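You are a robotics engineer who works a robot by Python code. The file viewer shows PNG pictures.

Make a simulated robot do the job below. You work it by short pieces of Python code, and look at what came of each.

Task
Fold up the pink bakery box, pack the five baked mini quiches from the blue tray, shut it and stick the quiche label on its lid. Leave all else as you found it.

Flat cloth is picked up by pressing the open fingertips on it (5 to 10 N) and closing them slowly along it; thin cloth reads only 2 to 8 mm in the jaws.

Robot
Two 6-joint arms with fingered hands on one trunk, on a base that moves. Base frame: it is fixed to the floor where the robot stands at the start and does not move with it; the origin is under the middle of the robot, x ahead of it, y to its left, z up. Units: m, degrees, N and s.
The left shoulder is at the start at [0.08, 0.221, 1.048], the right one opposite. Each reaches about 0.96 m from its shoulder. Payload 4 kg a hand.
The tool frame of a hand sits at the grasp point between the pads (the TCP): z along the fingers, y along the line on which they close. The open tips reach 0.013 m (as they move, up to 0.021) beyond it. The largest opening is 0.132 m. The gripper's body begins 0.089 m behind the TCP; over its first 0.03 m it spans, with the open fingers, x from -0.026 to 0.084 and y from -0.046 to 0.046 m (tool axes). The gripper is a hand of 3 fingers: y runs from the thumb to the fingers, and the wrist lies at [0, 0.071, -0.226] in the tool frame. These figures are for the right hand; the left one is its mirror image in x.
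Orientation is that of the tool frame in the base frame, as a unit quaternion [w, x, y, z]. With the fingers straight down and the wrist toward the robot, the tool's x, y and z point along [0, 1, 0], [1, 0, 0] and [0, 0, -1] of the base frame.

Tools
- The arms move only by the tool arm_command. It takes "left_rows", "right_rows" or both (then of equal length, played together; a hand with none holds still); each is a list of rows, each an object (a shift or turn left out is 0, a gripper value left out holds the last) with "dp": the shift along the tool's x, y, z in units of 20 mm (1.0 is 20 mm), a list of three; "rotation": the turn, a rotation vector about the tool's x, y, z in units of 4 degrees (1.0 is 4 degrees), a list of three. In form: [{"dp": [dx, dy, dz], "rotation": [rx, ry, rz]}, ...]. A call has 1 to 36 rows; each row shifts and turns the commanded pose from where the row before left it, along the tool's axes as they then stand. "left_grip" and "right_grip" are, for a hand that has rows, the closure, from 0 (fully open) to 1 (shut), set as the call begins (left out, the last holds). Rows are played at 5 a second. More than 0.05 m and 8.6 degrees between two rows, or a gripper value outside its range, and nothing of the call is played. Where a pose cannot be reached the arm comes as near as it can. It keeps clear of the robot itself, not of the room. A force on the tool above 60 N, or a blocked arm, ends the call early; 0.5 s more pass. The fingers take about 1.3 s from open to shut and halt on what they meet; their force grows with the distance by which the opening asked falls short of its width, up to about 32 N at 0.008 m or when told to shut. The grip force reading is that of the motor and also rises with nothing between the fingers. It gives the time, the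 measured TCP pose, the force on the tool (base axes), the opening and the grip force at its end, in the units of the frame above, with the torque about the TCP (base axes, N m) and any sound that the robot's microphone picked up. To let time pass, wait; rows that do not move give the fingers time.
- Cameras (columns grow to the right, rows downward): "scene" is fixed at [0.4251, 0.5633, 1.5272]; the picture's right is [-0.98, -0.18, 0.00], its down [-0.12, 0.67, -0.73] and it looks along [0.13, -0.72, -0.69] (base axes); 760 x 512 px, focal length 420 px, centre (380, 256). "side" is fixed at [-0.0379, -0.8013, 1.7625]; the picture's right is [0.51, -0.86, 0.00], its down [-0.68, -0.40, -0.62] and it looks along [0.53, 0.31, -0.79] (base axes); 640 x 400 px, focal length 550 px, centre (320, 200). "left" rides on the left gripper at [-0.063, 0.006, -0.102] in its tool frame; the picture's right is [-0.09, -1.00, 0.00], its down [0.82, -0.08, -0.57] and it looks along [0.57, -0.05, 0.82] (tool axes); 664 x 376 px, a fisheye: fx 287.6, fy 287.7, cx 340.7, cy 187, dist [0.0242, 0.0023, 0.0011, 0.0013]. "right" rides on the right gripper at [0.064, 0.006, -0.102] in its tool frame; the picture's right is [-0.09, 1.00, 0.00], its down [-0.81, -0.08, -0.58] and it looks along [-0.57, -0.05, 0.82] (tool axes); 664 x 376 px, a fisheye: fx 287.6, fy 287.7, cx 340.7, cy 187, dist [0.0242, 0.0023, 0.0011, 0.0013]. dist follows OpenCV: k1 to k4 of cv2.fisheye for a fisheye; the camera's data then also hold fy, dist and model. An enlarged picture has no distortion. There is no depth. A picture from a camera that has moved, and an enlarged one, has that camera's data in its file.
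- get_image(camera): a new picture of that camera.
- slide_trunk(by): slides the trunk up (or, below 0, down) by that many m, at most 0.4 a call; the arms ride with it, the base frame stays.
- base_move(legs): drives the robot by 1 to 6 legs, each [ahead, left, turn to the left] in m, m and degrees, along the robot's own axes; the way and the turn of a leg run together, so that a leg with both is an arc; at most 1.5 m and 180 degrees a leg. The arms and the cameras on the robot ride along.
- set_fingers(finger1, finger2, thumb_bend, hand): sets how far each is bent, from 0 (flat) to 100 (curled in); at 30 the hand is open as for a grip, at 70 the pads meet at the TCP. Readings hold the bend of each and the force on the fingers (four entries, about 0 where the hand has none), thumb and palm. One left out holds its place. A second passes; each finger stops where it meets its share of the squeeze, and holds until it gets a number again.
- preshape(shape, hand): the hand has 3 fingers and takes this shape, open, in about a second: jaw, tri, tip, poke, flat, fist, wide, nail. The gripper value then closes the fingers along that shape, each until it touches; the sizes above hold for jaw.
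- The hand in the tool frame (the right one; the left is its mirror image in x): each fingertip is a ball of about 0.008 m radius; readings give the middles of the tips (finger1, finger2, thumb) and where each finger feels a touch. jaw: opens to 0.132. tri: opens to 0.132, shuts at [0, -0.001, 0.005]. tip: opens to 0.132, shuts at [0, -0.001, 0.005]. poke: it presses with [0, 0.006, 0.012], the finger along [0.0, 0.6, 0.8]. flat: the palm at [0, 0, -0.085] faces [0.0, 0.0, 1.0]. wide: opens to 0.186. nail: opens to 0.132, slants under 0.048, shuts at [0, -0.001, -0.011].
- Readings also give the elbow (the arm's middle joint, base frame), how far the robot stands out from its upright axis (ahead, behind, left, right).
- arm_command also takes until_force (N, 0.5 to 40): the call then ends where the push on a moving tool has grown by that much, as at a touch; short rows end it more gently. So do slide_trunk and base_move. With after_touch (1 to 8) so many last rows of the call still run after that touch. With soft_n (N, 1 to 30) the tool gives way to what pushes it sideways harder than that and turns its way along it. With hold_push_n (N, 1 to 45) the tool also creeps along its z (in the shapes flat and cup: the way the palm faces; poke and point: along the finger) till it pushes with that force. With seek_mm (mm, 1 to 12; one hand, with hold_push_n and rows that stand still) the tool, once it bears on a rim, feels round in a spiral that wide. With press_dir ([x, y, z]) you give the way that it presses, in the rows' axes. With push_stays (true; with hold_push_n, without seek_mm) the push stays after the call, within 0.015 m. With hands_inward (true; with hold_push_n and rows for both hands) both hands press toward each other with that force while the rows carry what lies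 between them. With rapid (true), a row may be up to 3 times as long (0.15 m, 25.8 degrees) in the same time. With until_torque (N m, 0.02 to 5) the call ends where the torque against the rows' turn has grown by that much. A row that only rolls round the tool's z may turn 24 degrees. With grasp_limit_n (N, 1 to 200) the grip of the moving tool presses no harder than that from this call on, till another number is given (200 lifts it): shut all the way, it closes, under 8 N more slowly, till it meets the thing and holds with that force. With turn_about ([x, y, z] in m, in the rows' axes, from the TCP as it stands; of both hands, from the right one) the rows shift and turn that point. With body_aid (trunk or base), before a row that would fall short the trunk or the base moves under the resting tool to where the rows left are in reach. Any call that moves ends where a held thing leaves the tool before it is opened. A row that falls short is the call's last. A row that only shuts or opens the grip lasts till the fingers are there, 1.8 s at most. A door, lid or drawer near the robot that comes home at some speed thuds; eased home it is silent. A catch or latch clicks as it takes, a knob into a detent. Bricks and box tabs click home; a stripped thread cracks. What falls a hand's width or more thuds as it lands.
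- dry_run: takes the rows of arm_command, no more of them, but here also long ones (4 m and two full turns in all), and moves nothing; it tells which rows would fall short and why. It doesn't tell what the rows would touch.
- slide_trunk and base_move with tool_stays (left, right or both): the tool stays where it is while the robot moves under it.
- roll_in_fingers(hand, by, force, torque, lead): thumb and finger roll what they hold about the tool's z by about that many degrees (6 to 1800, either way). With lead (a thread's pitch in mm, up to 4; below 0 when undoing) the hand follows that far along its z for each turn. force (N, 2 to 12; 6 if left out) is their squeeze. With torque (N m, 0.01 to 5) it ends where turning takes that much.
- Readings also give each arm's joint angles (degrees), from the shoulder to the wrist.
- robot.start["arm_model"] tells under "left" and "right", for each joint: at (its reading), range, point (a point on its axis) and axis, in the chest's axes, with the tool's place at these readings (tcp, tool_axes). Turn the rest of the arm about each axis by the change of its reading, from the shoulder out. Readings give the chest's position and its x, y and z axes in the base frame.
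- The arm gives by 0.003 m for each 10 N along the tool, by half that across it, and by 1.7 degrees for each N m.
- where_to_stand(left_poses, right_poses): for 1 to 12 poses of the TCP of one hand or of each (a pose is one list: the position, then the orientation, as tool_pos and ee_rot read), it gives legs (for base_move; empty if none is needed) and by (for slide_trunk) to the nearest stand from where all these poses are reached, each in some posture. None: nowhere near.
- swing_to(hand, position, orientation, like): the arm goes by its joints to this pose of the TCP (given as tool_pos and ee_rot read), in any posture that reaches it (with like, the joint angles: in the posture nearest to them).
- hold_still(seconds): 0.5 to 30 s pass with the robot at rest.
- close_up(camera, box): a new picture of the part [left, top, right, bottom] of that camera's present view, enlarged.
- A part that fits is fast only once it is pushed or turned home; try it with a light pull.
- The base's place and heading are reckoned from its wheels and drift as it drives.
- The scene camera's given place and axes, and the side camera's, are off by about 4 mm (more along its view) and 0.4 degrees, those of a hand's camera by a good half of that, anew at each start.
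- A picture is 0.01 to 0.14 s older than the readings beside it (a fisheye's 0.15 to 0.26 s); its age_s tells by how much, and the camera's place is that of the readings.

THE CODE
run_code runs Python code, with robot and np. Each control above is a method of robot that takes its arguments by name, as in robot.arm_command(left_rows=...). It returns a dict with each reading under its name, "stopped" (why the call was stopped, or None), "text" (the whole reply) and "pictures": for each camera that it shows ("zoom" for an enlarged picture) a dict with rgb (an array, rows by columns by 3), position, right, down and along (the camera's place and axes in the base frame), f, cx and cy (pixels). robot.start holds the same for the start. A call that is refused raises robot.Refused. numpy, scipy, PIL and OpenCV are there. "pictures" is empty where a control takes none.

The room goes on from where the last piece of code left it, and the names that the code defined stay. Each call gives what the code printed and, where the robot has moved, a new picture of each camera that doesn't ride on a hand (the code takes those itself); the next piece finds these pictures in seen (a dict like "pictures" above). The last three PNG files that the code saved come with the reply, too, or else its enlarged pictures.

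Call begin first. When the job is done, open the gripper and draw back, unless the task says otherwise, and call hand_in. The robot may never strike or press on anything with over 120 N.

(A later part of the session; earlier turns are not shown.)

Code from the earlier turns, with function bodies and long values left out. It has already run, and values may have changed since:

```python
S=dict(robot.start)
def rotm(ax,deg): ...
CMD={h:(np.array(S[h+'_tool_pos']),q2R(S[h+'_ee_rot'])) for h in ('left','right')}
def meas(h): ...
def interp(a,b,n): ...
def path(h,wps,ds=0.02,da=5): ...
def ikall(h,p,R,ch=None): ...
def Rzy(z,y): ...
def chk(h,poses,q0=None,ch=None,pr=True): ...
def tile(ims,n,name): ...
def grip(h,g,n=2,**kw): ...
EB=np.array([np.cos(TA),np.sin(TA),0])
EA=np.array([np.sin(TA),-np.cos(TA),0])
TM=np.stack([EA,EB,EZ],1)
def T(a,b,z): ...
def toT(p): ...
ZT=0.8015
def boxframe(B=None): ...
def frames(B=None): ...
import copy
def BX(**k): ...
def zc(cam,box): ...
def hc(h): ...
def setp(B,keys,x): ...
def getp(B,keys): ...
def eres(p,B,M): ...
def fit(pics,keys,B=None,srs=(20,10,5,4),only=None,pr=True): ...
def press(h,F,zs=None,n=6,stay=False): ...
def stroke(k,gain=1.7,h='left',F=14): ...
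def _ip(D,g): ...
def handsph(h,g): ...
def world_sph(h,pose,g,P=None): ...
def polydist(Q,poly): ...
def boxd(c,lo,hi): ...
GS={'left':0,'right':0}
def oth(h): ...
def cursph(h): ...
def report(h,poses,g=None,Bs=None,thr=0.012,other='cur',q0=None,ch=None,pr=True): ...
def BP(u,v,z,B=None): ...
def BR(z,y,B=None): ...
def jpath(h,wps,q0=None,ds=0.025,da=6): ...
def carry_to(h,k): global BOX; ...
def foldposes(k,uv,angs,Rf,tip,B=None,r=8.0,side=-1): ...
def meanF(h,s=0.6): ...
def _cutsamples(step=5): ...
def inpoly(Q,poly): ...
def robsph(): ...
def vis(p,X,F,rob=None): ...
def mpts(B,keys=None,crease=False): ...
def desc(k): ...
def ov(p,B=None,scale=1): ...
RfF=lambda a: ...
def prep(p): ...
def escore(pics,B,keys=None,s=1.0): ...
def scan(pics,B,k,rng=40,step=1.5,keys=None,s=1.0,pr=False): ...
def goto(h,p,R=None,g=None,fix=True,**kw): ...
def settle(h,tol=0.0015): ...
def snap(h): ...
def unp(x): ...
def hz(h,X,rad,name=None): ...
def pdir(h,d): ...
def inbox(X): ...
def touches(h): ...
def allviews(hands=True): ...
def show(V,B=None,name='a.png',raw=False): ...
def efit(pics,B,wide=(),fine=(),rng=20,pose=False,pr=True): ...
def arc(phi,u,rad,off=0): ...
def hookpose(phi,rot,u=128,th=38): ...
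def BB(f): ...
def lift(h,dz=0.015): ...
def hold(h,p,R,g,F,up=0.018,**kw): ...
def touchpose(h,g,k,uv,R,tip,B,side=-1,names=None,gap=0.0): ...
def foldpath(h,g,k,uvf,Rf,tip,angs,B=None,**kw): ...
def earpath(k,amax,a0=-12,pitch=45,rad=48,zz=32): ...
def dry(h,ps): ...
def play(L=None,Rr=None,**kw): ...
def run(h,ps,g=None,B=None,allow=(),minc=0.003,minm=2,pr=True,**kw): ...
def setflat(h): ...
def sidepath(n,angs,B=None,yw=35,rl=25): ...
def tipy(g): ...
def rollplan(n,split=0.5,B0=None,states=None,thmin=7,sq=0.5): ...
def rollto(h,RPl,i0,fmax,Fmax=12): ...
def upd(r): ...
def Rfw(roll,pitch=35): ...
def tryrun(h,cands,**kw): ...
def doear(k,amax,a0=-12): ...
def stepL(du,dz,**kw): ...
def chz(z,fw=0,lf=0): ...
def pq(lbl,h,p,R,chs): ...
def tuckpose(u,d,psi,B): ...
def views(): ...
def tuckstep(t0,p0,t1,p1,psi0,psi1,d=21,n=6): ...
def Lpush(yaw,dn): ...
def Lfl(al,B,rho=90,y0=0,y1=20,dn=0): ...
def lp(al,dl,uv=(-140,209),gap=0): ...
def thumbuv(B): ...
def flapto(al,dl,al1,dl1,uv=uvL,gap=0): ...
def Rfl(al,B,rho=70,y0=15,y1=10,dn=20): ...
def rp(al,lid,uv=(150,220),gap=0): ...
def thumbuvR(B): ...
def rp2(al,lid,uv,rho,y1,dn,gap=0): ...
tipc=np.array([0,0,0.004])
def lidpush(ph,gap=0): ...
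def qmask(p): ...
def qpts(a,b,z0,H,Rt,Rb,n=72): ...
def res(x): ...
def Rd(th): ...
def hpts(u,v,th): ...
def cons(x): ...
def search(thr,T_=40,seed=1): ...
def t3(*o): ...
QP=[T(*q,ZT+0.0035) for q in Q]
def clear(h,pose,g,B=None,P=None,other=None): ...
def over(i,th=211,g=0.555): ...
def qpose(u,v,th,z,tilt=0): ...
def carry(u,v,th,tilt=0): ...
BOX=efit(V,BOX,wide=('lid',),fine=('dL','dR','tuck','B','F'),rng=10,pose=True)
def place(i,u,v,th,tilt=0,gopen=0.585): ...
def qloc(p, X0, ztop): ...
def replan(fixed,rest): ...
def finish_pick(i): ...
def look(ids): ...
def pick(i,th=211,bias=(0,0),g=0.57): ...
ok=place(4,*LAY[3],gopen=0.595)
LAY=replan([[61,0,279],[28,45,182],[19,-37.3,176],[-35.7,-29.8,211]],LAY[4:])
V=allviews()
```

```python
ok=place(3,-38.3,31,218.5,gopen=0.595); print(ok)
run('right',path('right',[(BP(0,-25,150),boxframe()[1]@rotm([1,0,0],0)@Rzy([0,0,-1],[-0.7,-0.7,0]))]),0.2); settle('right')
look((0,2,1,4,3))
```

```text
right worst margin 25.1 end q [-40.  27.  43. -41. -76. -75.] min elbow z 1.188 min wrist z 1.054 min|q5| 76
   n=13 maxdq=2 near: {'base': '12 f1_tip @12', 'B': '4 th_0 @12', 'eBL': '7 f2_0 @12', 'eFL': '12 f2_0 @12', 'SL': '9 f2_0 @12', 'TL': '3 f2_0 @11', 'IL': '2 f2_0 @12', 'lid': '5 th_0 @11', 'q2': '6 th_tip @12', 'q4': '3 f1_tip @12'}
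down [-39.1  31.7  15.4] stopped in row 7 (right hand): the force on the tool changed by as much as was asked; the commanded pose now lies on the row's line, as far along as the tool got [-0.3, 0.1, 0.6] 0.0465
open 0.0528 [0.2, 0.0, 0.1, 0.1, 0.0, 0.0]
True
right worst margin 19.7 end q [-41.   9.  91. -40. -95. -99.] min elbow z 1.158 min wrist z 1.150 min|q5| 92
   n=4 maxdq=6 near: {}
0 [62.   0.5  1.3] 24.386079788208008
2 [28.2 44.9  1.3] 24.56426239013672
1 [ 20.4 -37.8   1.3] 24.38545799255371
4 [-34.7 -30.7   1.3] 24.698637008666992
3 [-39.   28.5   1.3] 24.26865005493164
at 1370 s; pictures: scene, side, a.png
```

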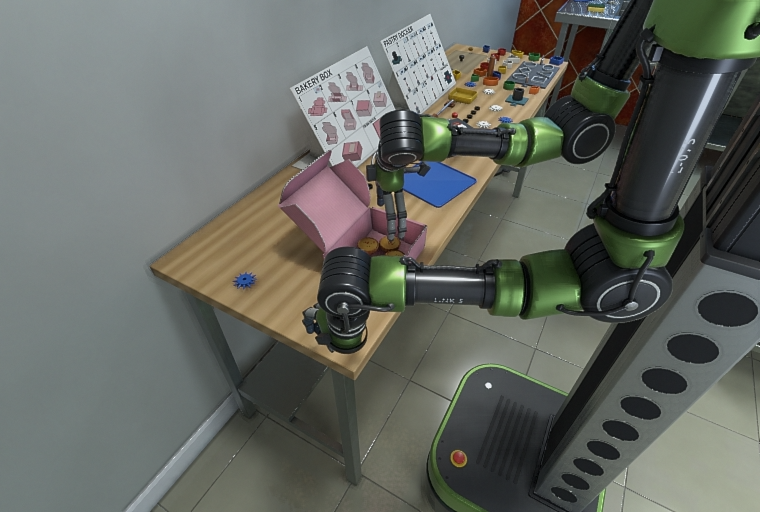

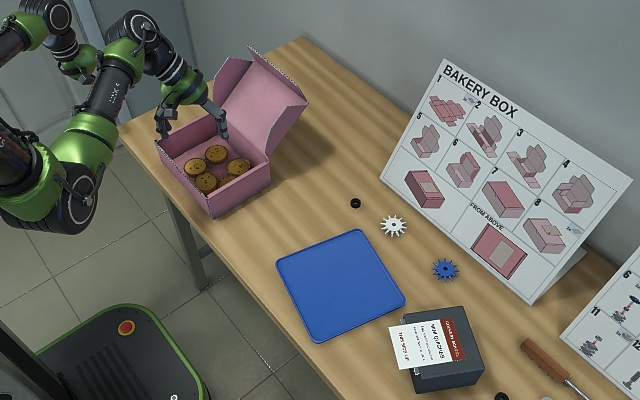

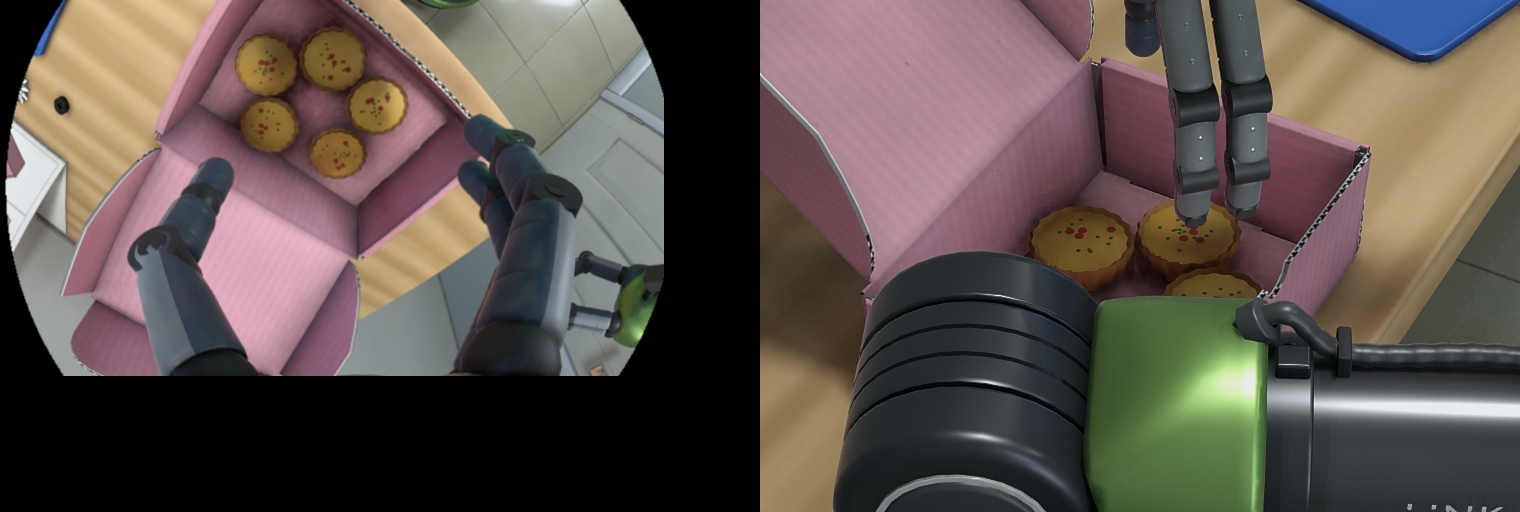

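```python
for i,(u,v) in {0:(61.5,0.5),2:(28,45),1:(20,-37.5),4:(-35,-30.5),3:(-39,29.5)}.items(): QP[i]=BP(u,v,1.35)
def Rblk(yaw=25,dn=35): return boxframe()[1]@rotm([0,0,1],-yaw)@rotm([0,1,0],-dn)@Rzy([-1,0,0],[0,0,1])
def blk(gap,u=-20,h=45): return touchpose('right',1.0,'F',(u,-76.3-h),Rblk(),tipc,BOX,gap=gap)
p1=blk(0.03); print(inbox(p1[0]))
run('right',path('right',[(BP(40,-95,150),CMD['right'][1]),(BP(30,-130,110),Rblk()),p1],da=7),1.0); settle('right')
V=allviews(); BOX=efit(V,BOX,wide=('lid',),fine=('dL','dR','tuck','B','F'),rng=8,pose=True); show(V,BOX,'a.png')
sphR=world_sph('right',blk(0),1.0,chk('right',[blk(0)],pr=False)[1][0][2])
for ph in(-49,-20,0,10):
    Bk=BX(lid=ph); ps=tuckpose(-30,24,30,Bk); o=[x for x in ikall('left',*ps) if x[0][4]<0]; print(ph,[(np.round(x[0]).astype(int).tolist(),int(x[1])) for x in o], {k:round(v[0]*1000) for k,v in clear('left',ps,1.0,Bk,o[0][2],sphR).items() if v[0]<0.015 or k=='other'} if o else '')
```

```text
[ -17.  -134.4   44.9]
right worst margin 15.8 end q [-31. -18.  94.   9. -64. -36.] min elbow z 1.146 min wrist z 1.035 min|q5| 64
   n=23 maxdq=4 near: {}
efit {'a': 295.2, 'b': 115.5, 'yaw': -0.7, 'lid': -48.5, 'dL': 78.6, 'dR': 84.4, 'tuck': 76.7, 'B': 85.5, 'F': 87.7}
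-49 [([-21, 17, 81, -5, -85, 20], 30)] {'lid': 14, 'tuck': -5, 'other': 160}
-20 [([-29, -4, 97, -22, -56, 34], 50)] {'lid': 14, 'tuck': -5, 'other': 89}
0 [([-36, -12, 92, -57, -38, 69], 54)] {'lid': 14, 'tuck': -5, 'other': 49}
10 [([-39, -12, 84, -85, -36, 97], 53)] {'lid': 14, 'tuck': -5, 'other': 28}
at 1378 s; pictures: scene, side, a.png
```

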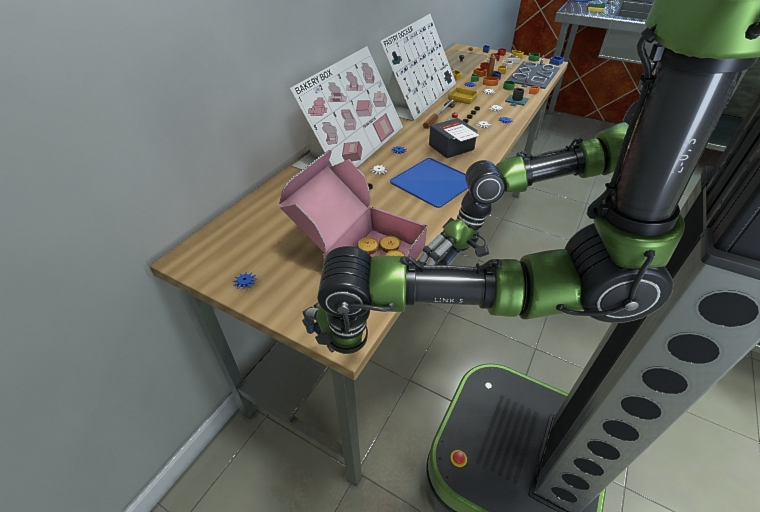

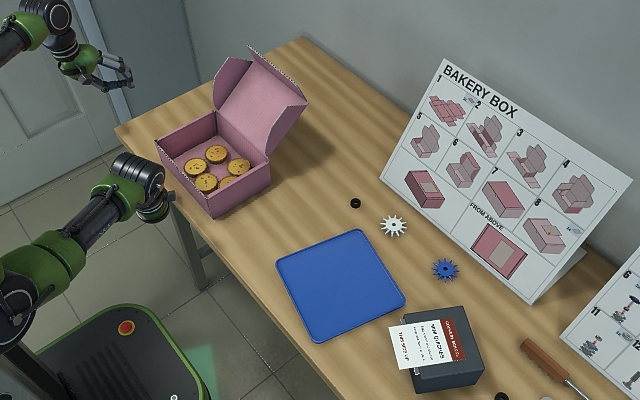

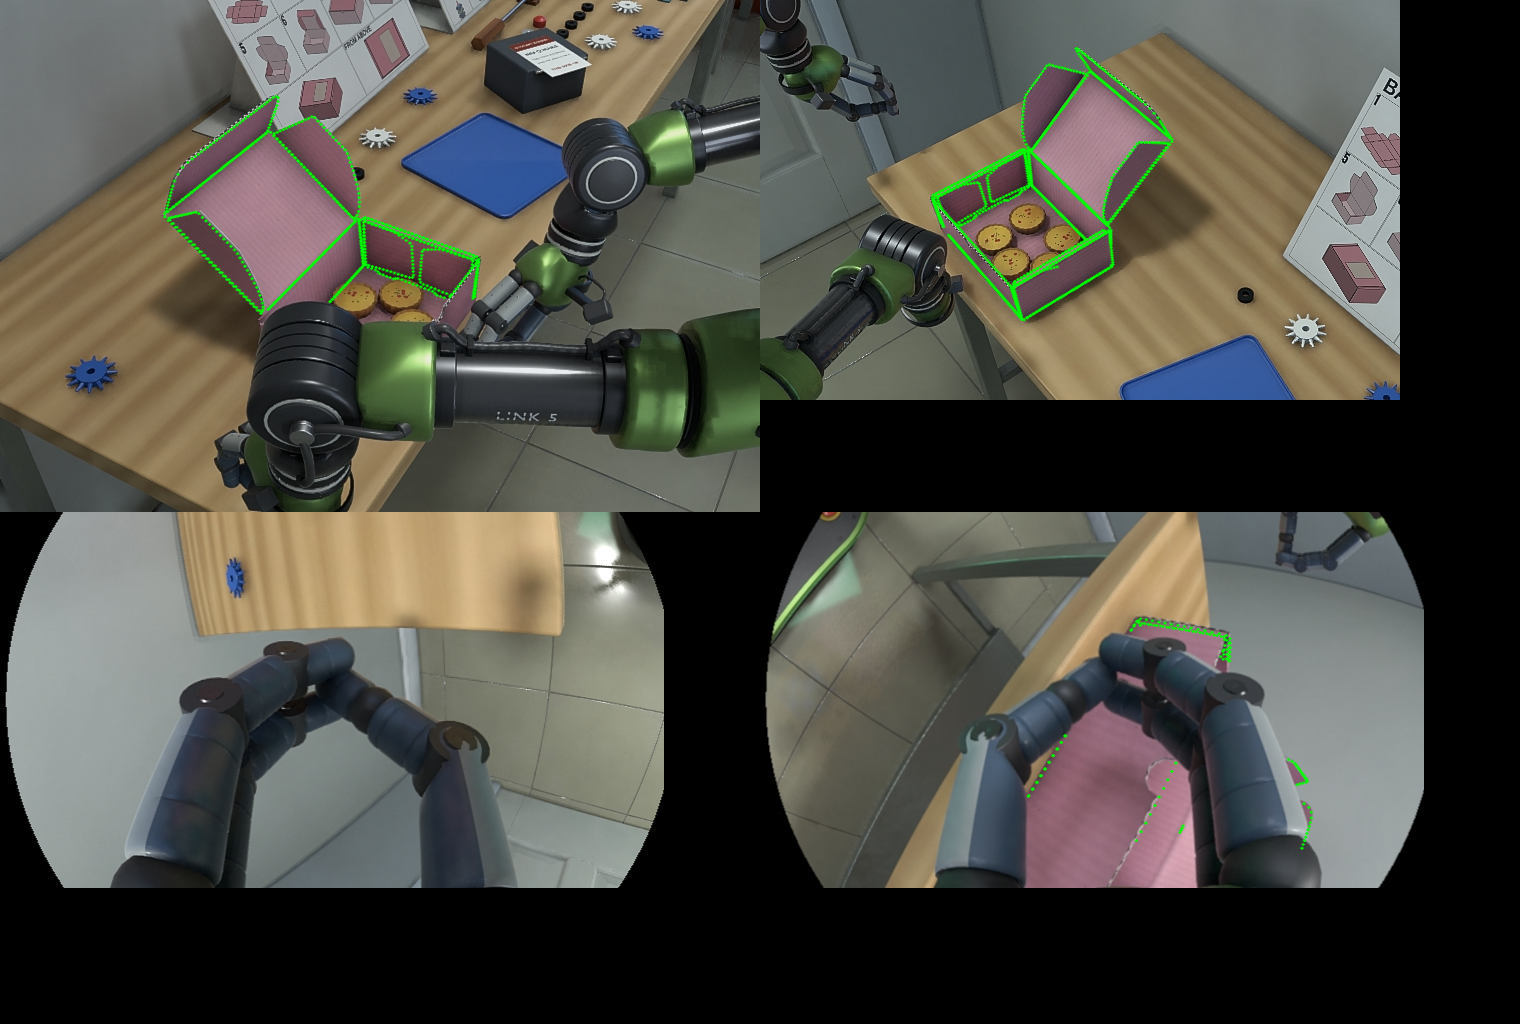

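```python
BOX.update(a=0.2948,b=0.1155,yaw=-0.5)
run('right',path('right',[blk(0.001)],ds=0.006),1.0,allow=('F',),pr=False); settle('right',0.0008)
pt=tuckpose(-25,26,17,BOX); tv=frames()['tuck'][1][:,1]
pa=(pt[0]+tv*0.065,boxframe()[1]@rotm([1,0,0],55)@Rzy([0,0,-1],[0,1,0]))
ps=path('left',[(BP(-200,0,230),boxframe()[1]@rotm([1,0,0],60)@Rzy([0,0,-1],[0,1,0])),(pa[0]+BP(-40,-50,0)-BP(0,0,0),pa[1]),pa,(pt[0]+tv*0.03,interp(pa,pt,2)[0][1]),pt])
run('left',ps,0.7); settle('left',0.001)
grip('left',1.0,n=6,grasp_limit_n=10); GS['left']=1.0; print(meanF('left'),S['left_width'])
TAU=BOX['ang']['tuck']; B0=BOX['ang']['B']
def swing(p0,p1,b0,b1,n):
    ps=[tuckpose(-25,26,17,BX(tuck=TAU,lid=p0+(p1-p0)*s,B=b0+(b1-b0)*s)) for s in np.linspace(0,1,n+1)[1:]]
    run('left',ps,1.0,BX(lid=p1),allow=('tuck','lid','dL','dR'),pr=False); print('L',meanF('left'),S['left_width'],'R',np.round(TM.T@S['right_wrist_force'],1),S['right_finger forces'])
swing(BOX['ang']['lid'],-20,B0,87,10)
V=allviews(); B2=efit(V,BX(lid=-20,B=87),wide=('lid','tuck'),fine=('B','dL','dR'),rng=10,pose=True); show(V,B2,'a.png')
```

```text
left worst margin 17.1 end q [-20.  24.  75.  -0. -98.  19.] min elbow z 1.146 min wrist z 1.122 min|q5| 84
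   n=26 maxdq=6 near: {}
(array([ 0.4,  0. , -0.7]), [3.8, 4.3, 0.1, 0.0, 8.9, 0.0]) 0.0016
L (array([ 0.3,  1.4, -1. ]), [4.3, 4.3, 0.0, 0.1, 9.0, 0.1]) 0.0013 R [ 0.1 -0.3  0.3] [0.1, 0.3, 0.1, 0.0, 0.0, 0.1]
efit {'a': 294.9, 'b': 114.3, 'yaw': 0.2, 'lid': -20.2, 'tuck': 80.3, 'B': 86.6, 'dL': 81.2, 'dR': 89.0}
at 1396 s; pictures: scene, side, a.png
```

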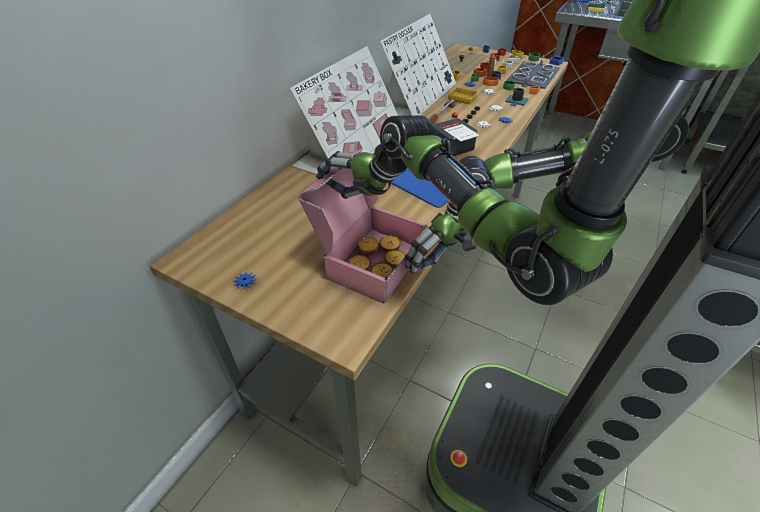

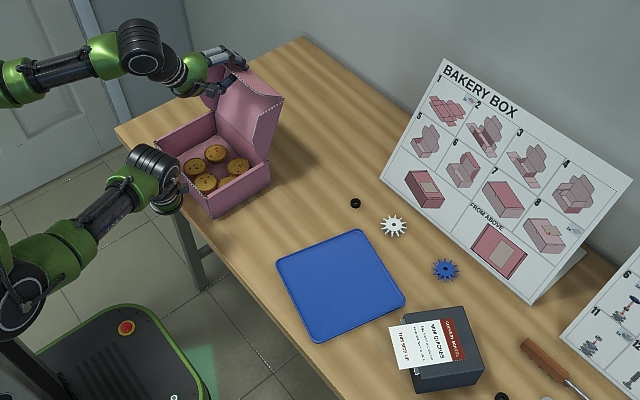

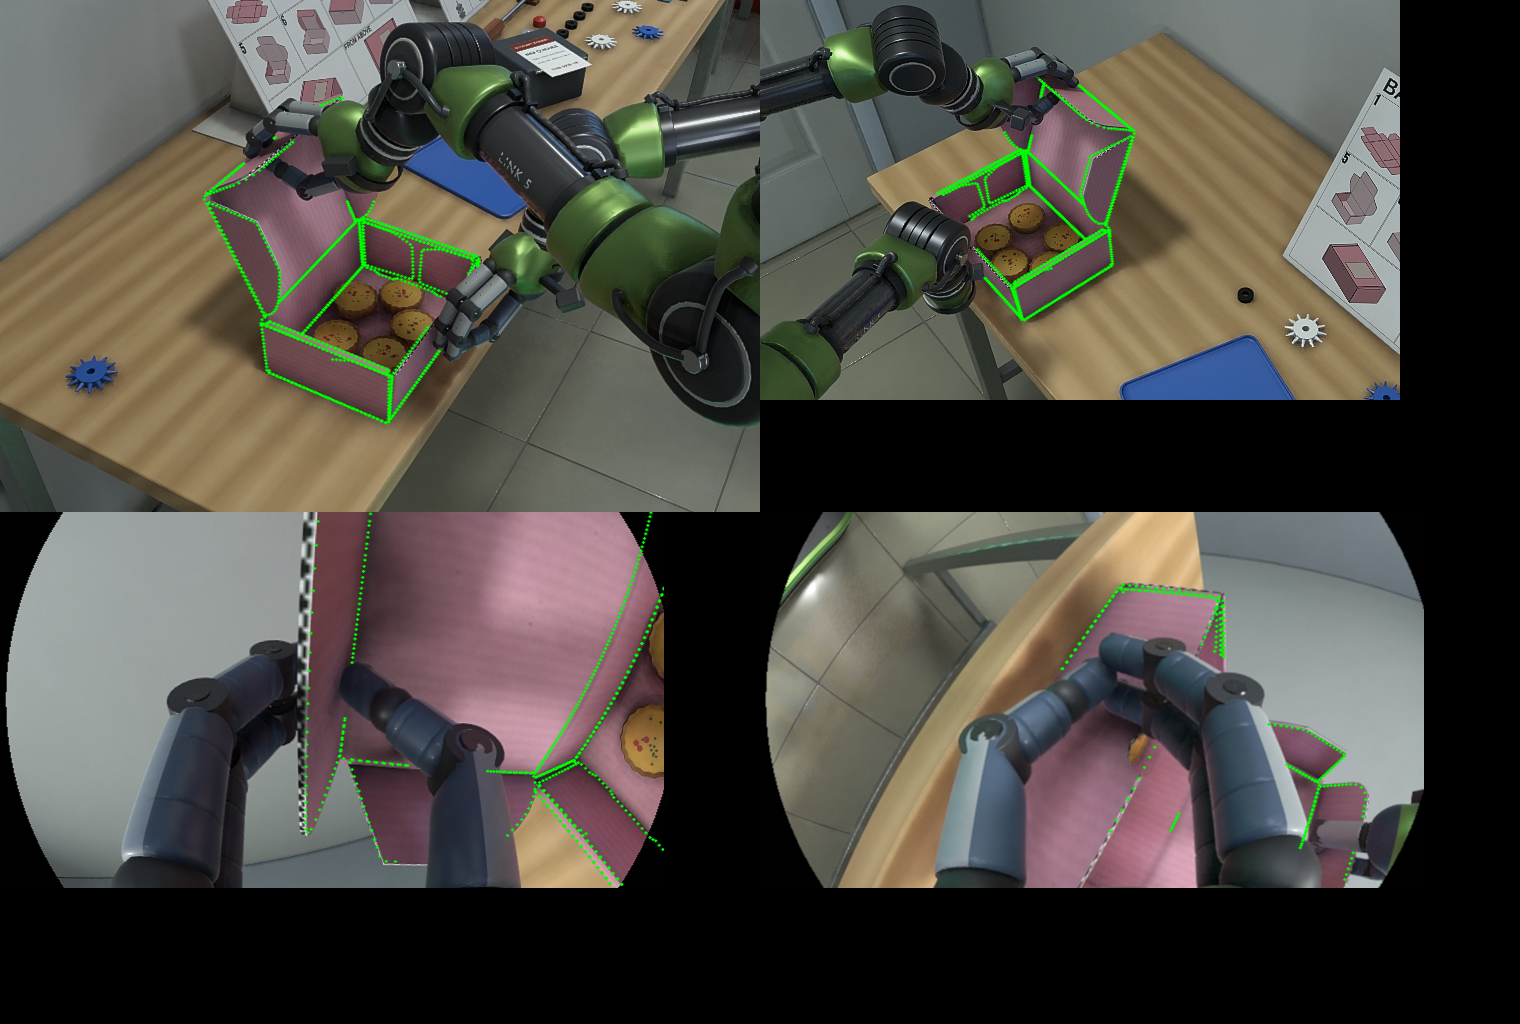

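```python
swing(-20,5,87,88,8)
for ph in(12,18,25,32):
    w,best,o=report('left',[tuckpose(-25,26,17,BX(tuck=TAU,lid=ph,B=88))],1.0,BX(lid=ph),pr=False); print(ph,int(w),round(best['other'][0]*1000),best['other'][1])
V=allviews(); B2=efit(V,BX(lid=5,B=88),wide=('lid','tuck'),fine=('B','dL','dR'),rng=10,pose=True); show(V,B2,'a.png')
```

```text
L (array([ 0.7,  0.7, -0.4]), [4.2, 4.3, 0.0, 0.1, 9.3, 0.0]) 0.0013 R [-0.5 -0.7  0.1] [0.1, 0.2, 0.0, 0.0, 0.0, 0.0]
12 50 35 ring/f1_0
18 50 15 ring/f1_0
25 52 -6 ring/f1_0
32 44 -25 palm/f1_0
efit {'a': 293.2, 'b': 113.9, 'yaw': 0.7, 'lid': 4.2, 'tuck': 81.9, 'B': 87.3, 'dL': 83.2, 'dR': 81.0}
at 1400 s; pictures: scene, side, a.png
```

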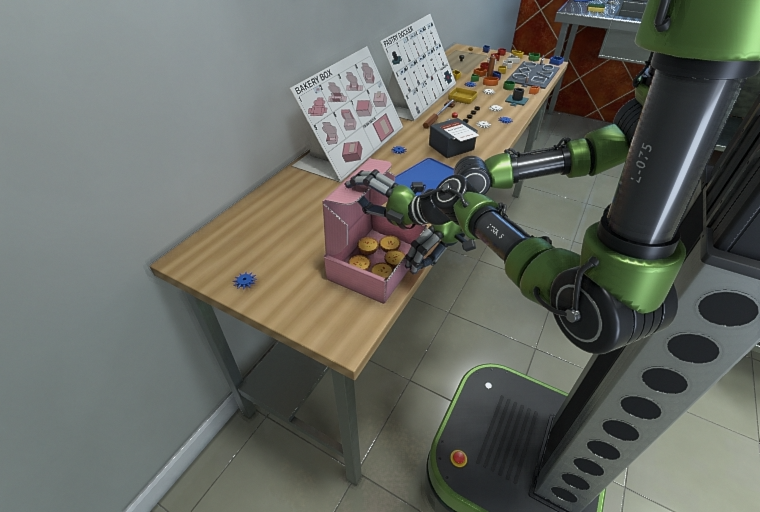

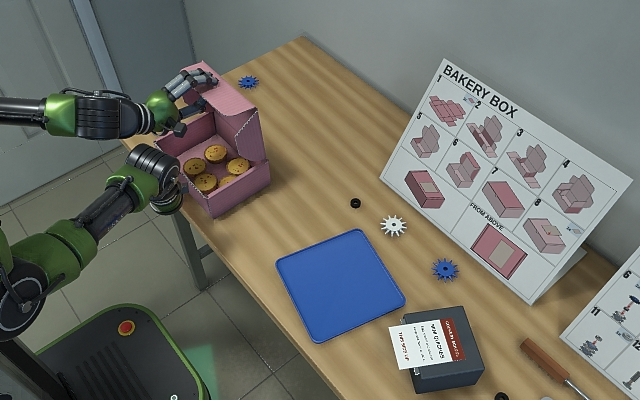

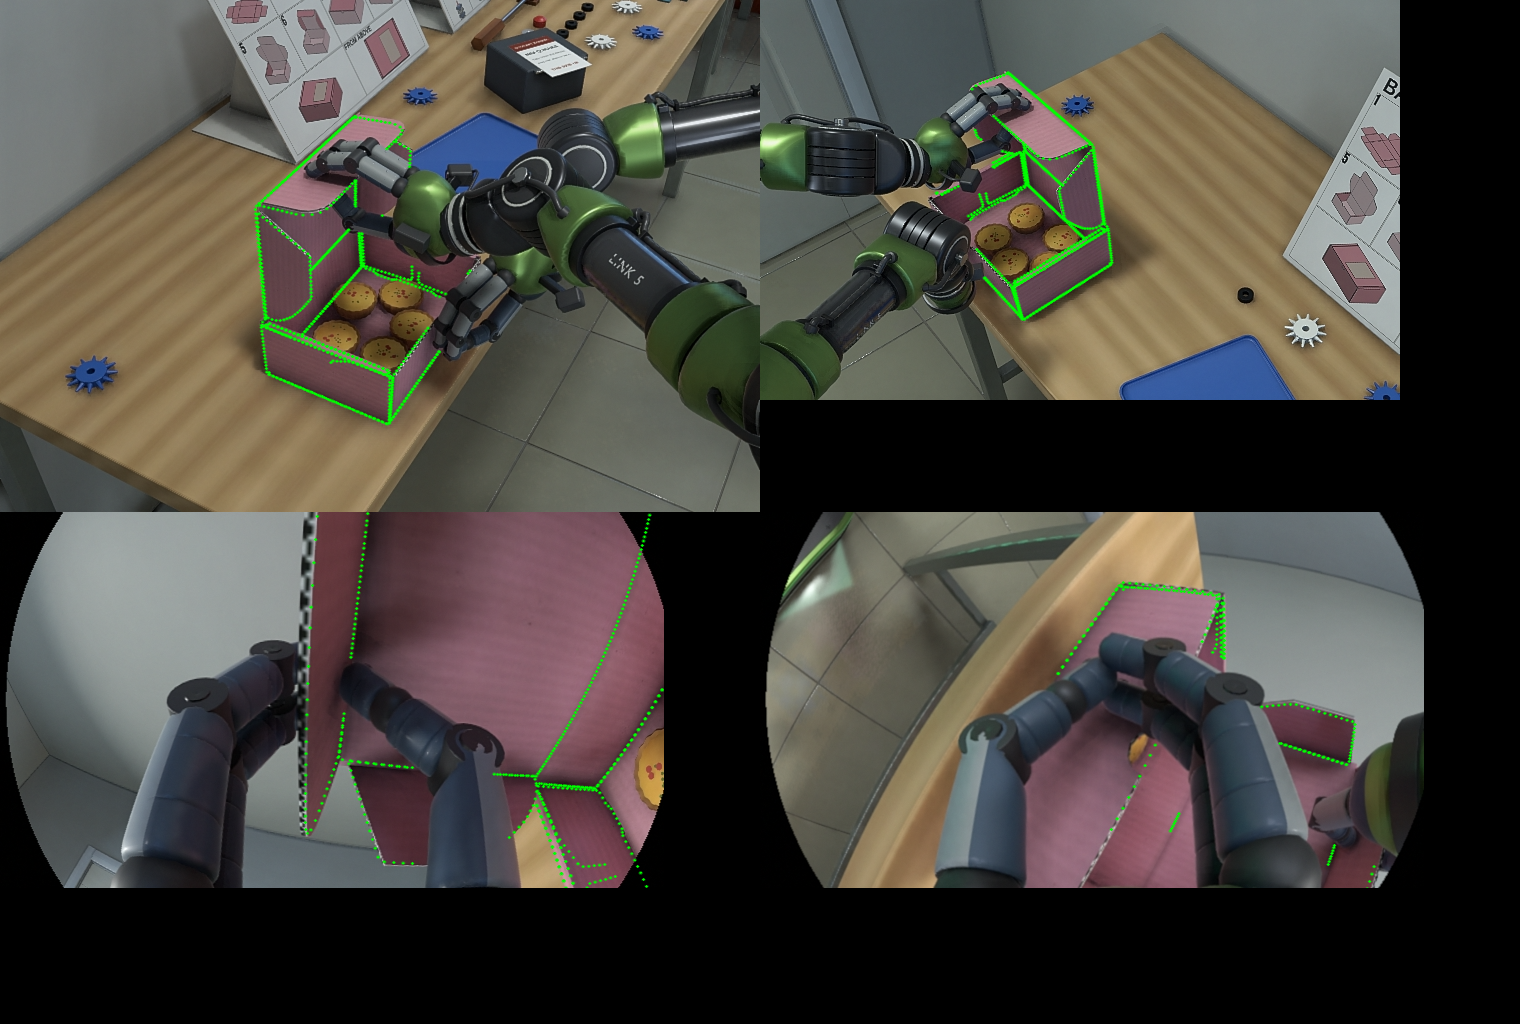

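```python
swing(5,14,88,88,3); upd(robot.hold_still(seconds=3))
swing(14,0,88,88,4)
grip('left',0.7,n=5); GS['left']=0.7
BOX=BX(lid=-2,B=87.5,tuck=77,a=0.2942,b=0.1142,yaw=0.3)
p,R=CMD['left']; tv=frames()['tuck'][1][:,1]
V=allviews(); BOX=efit(V,BOX,wide=('lid','tuck'),fine=('B','dL','dR'),rng=15,pose=True)
run('left',path('left',[(p+tv*0.06+[0,0,0.004],R)],ds=0.012),0.7,allow=('tuck',))
def Rlp(ph,yaw=-8,dn=35):
    return boxframe()[1]@rotm([1,0,0],np.interp(ph,[0,90],[0,30]))@rotm([0,0,1],yaw)@rotm([0,1,0],dn)@Rzy([1,0,0],[0,0,1])
def lidp(ph,s=110,u=-35,gap=0,B=None,**kw):
    Bk=copy.deepcopy(B or BOX); Bk['ang']['lid']=ph; return touchpose('left',1.0,'lid',(u,149.7+s),Rlp(ph,**kw),tipc,Bk,gap=gap)
for ph,s in((-10,110),(20,110),(45,100),(62,60),(90,100)):
    ps=lidp(ph,s); o=[x for x in ikall('left',*ps) if x[0][4]<0]; print(ph,inbox(ps[0]),[(np.round(x[0]).astype(int).tolist(),int(x[1])) for x in o], {k:(round(v[0]*1000),v[1]) for k,v in clear('left',ps,1.0,BX(lid=ph),o[0][2],cursph('right')).items() if v[0]<0.015 or k=='other'} if o else '')
show(V,BOX,'a.png')
```

```text
L (array([ 0. ,  0. , -0.3]), [3.5, 5.3, 0.1, 0.0, 9.4, 0.0]) 0.0013 R [ 0.2  0.2 -0.2] [0.1, 0.2, 0.0, 0.1, 0.0, 0.0]
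L (array([-1. ,  0.1, -1.3]), [3.3, 5.2, 0.0, 0.1, 10.0, 0.0]) 0.0013 R [-0.   0.1 -0.3] [0.0, 0.0, 0.1, 0.0, 0.1, 0.1]
efit {'a': 294.3, 'b': 115.6, 'yaw': 0.1, 'lid': -0.6, 'tuck': 81.9, 'B': 87.5, 'dL': 81.5, 'dR': 82.1}
left worst margin 37.7 end q [-45. -20. 109. -42. -56.  58.] min elbow z 1.150 min wrist z 1.099 min|q5| 50
   n=6 maxdq=2 near: {'tuck': '9 th_tip @4', 'other': '24 cam/wrist @5'}
-10 [-38.2 134.2 176.3] [([-2, 30, 58, 15, -89, -96], 25)] {'lid': (0, 'f1_1'), 'tuck': (0, 'f1_1'), 'other': (217, 'f1_tip/f2_0')}
20 [-38.2  66.3 186.8] [([-3, 14, 84, 15, -93, -95], 22)] {'lid': (0, 'f1_tip'), 'tuck': (5, 'f1_1'), 'other': (159, 'f1_tip/f2_0')}
45 [-38.2  25.3 161.8] [([-3, 3, 93, 14, -83, -97], 32)] {'lid': (0, 'f1_tip'), 'dL': (12, 'th_0'), 'other': (111, 'f1_tip/f2_0')}
62 [-38.2  35.7 120.2] [([-3, 2, 86, 15, -70, -100], 44)] {'lid': (0, 'f1_tip'), 'dL': (8, 'th_0'), 'other': (103, 'f1_1/f2_0')}
90 [-38.2 -20.5  93.5] [([-4, -10, 93, 16, -55, -104], 54)] {'SL': (12, 'th_0'), 'TL': (7, 'th_0'), 'IL': (7, 'th_0'), 'lid': (0, 'th_0'), 'dL': (3, 'th_0'), 'other': (40, 'f1_1/f2_1')}
at 1411 s; pictures: scene, side, a.png
```

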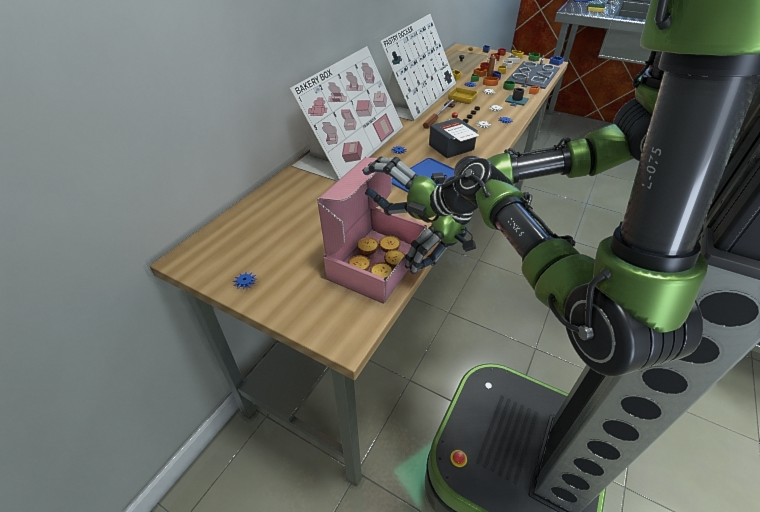

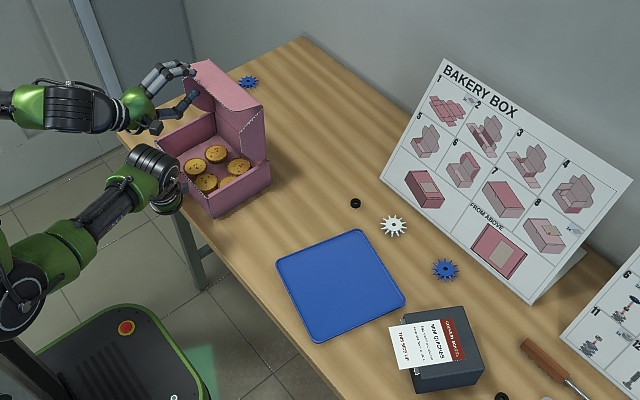

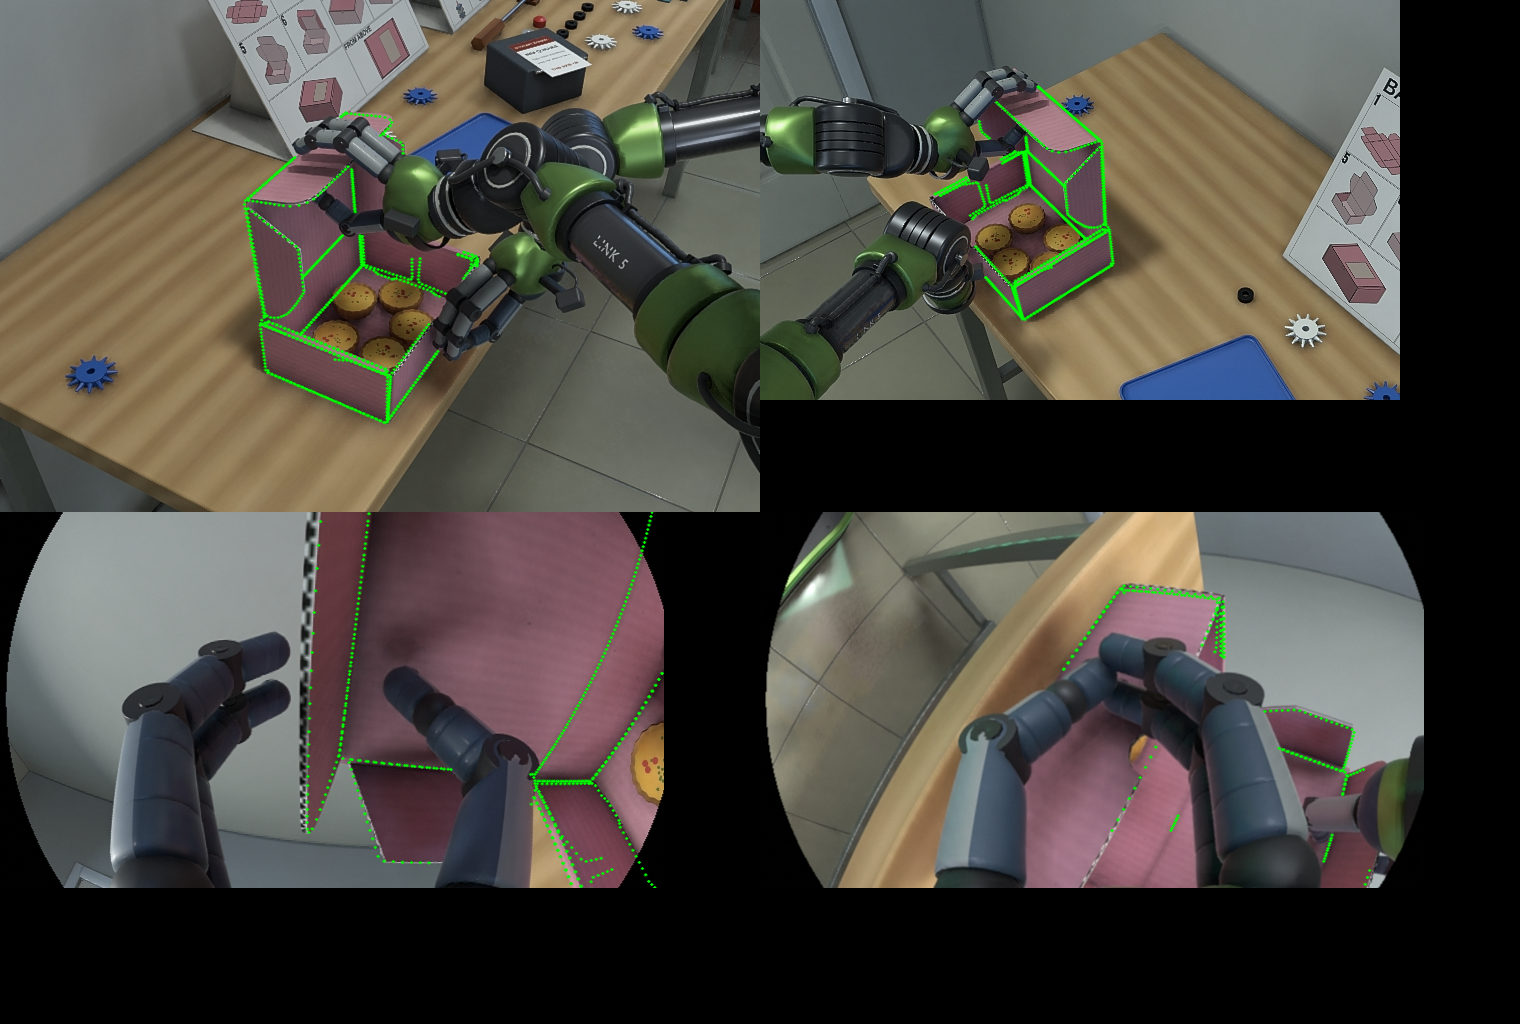

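```python
p,R=CMD['left']; pb=lidp(-1,gap=0.014); ex=boxframe()[1][:,0]
Rm=boxframe()[1]@rotm([0,0,1],45)@rotm([0,1,0],25)@Rzy([1,0,0],[0,0,1])
wp=[(BP(-60,-15,235),R),(BP(-160,-5,225),boxframe()[1]@rotm([0,0,1],75)@rotm([0,1,0],15)@Rzy([1,0,0],[0,0,1])),(BP(-170,70,200),Rm),(pb[0]-ex*0.10,pb[1]),pb]
run('left',path('left',wp,da=6),0.7 if False else 1.0); settle('left')
def pushlid(p0,p1,s0=110,s1=110,n=5,**kw):
    ps=path('left',[lidp(p0+(p1-p0)*t,s0+(s1-s0)*t) for t in np.linspace(0,1,n+1)],ds=0.008)
    r=run('left',ps,1.0,BX(lid=p1),allow=('lid','tuck','dL','dR'),pr=False,**kw); print('L',meanF('left'),'R',np.round(TM.T@S['right_wrist_force'],1),S['right_finger forces'])
pushlid(-1,24,until_force=4)
V=allviews(); B2=efit(V,BX(lid=24,B=89),wide=('lid','tuck'),fine=('B','dL','dR','tilt'),rng=10,pose=True); show(V,B2,'a.png')
```

```text
left worst margin 20.3 end q [ -2.  28.  62.  15. -92. -95.] min elbow z 1.146 min wrist z 1.102 min|q5| 46
   n=29 maxdq=15 near: {'other': '30 cam/wrist @0'}
L (array([0.5, 0.4, 0.7]), [0.1, 0.1, 0.0, 0.0, 0.0, 0.1]) R [-0.2 -0.6 -0.1] [0.0, 0.6, 0.1, 0.0, 0.0, 0.0]
efit {'a': 293.5, 'b': 112.1, 'yaw': 0.7, 'lid': 19.7, 'tuck': 80.0, 'B': 88.6, 'dL': 77.5, 'dR': 79.9, 'tilt': -0.2}
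at 1422 s; pictures: scene, side, a.png
```

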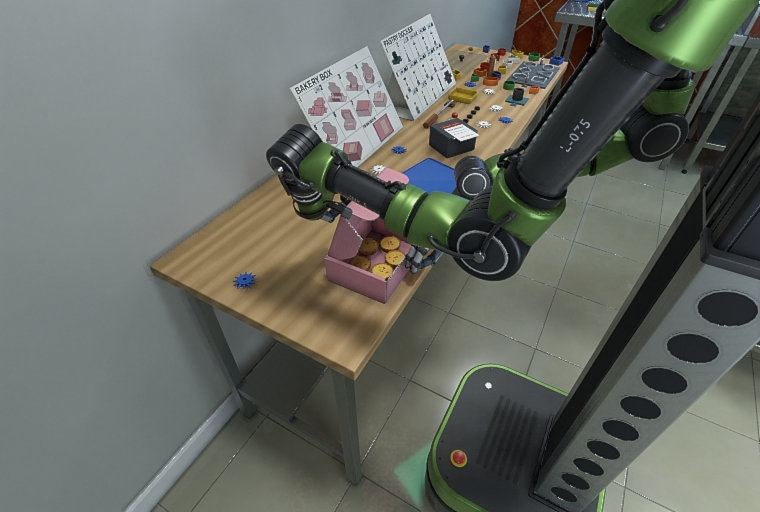

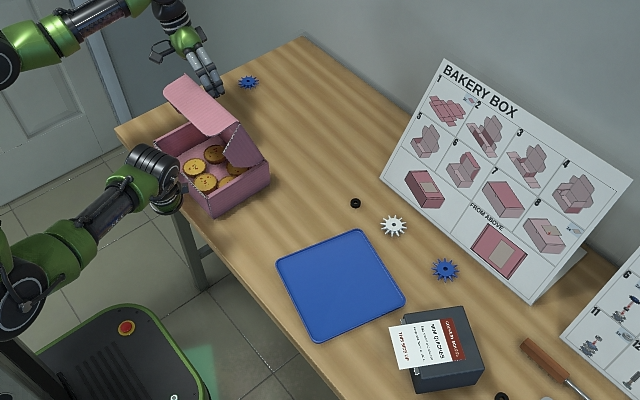

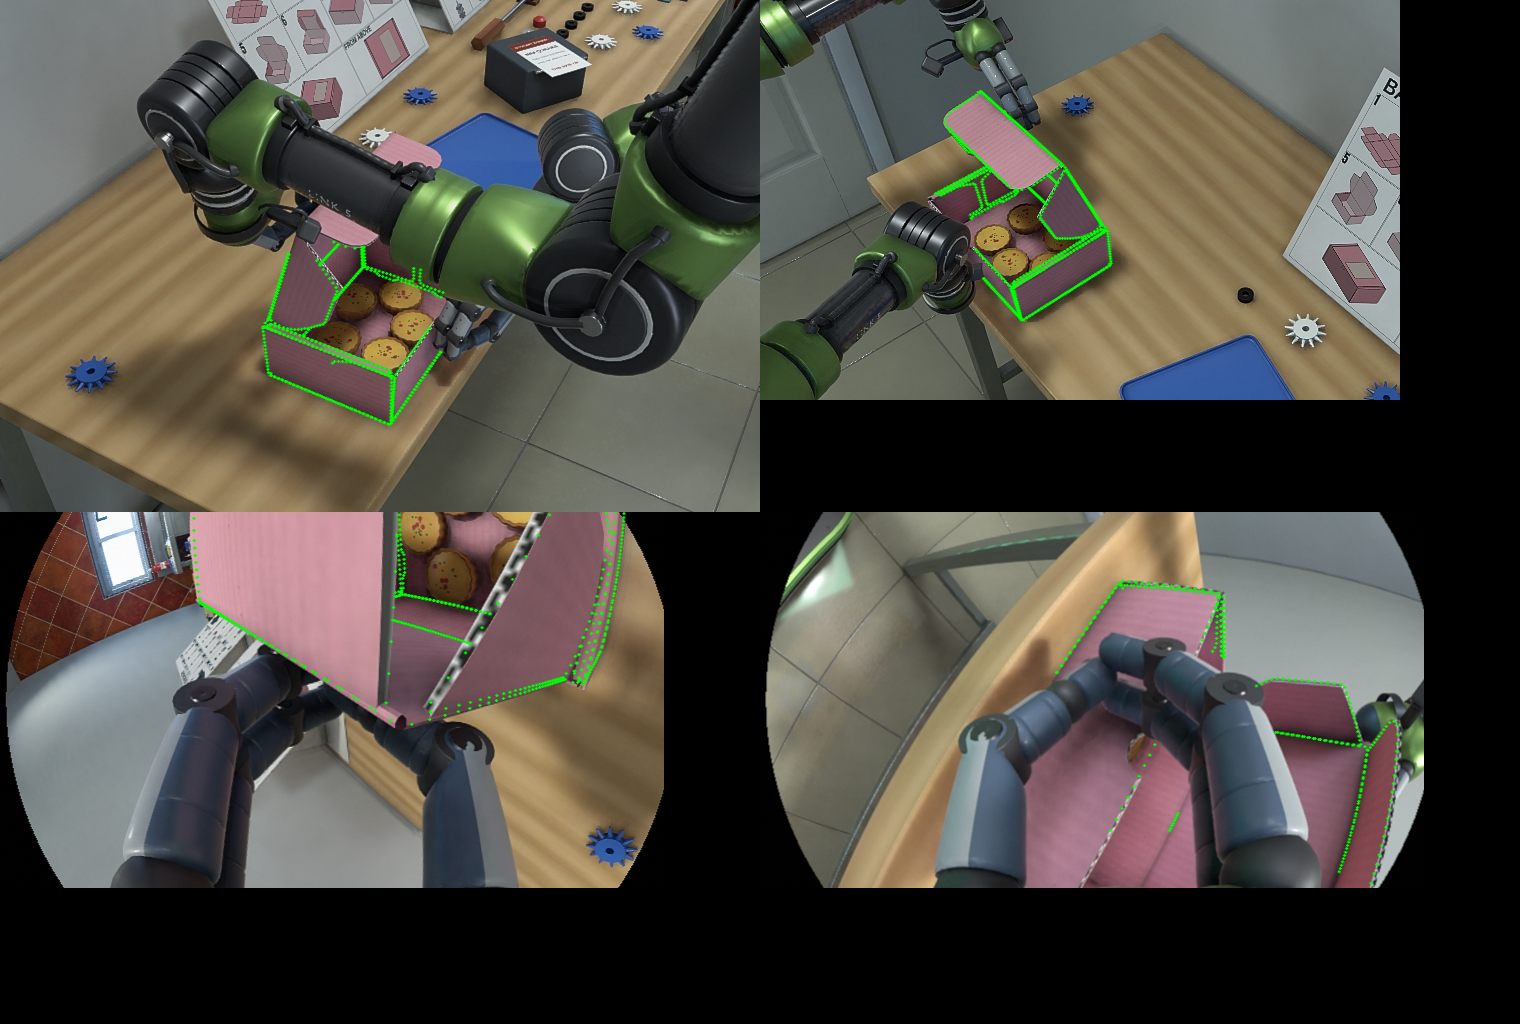

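```python
BOX=copy.deepcopy(B2); BOX['tilt']=0
def flapviews():
    return [zc('scene',[315,215,385,285])['rgb'],zc('side',[200,130,280,195])['rgb']]
pushlid(20,28,until_force=4)
V=allviews(); B2=efit(V,BX(lid=27,B=89),wide=('lid','dL','dR'),fine=('B','tuck','tilt'),rng=12,pose=True); show(V,B2,'a.png'); tile(flapviews(),2,'b.png')
```

```text
L (array([0.2, 2.2, 1.2]), [0.0, 0.0, 0.1, 0.0, 0.0, 0.0]) R [ 0.3 -1.8  0.2] [0.1, 1.8, 0.1, 0.0, 0.1, 0.0]
efit {'a': 293.7, 'b': 112.4, 'yaw': 1.2, 'lid': 25.2, 'dL': 76.7, 'dR': 79.1, 'B': 88.8, 'tuck': 78.5, 'tilt': 0.3}
at 1425 s; pictures: scene, side, a.png, b.png
```

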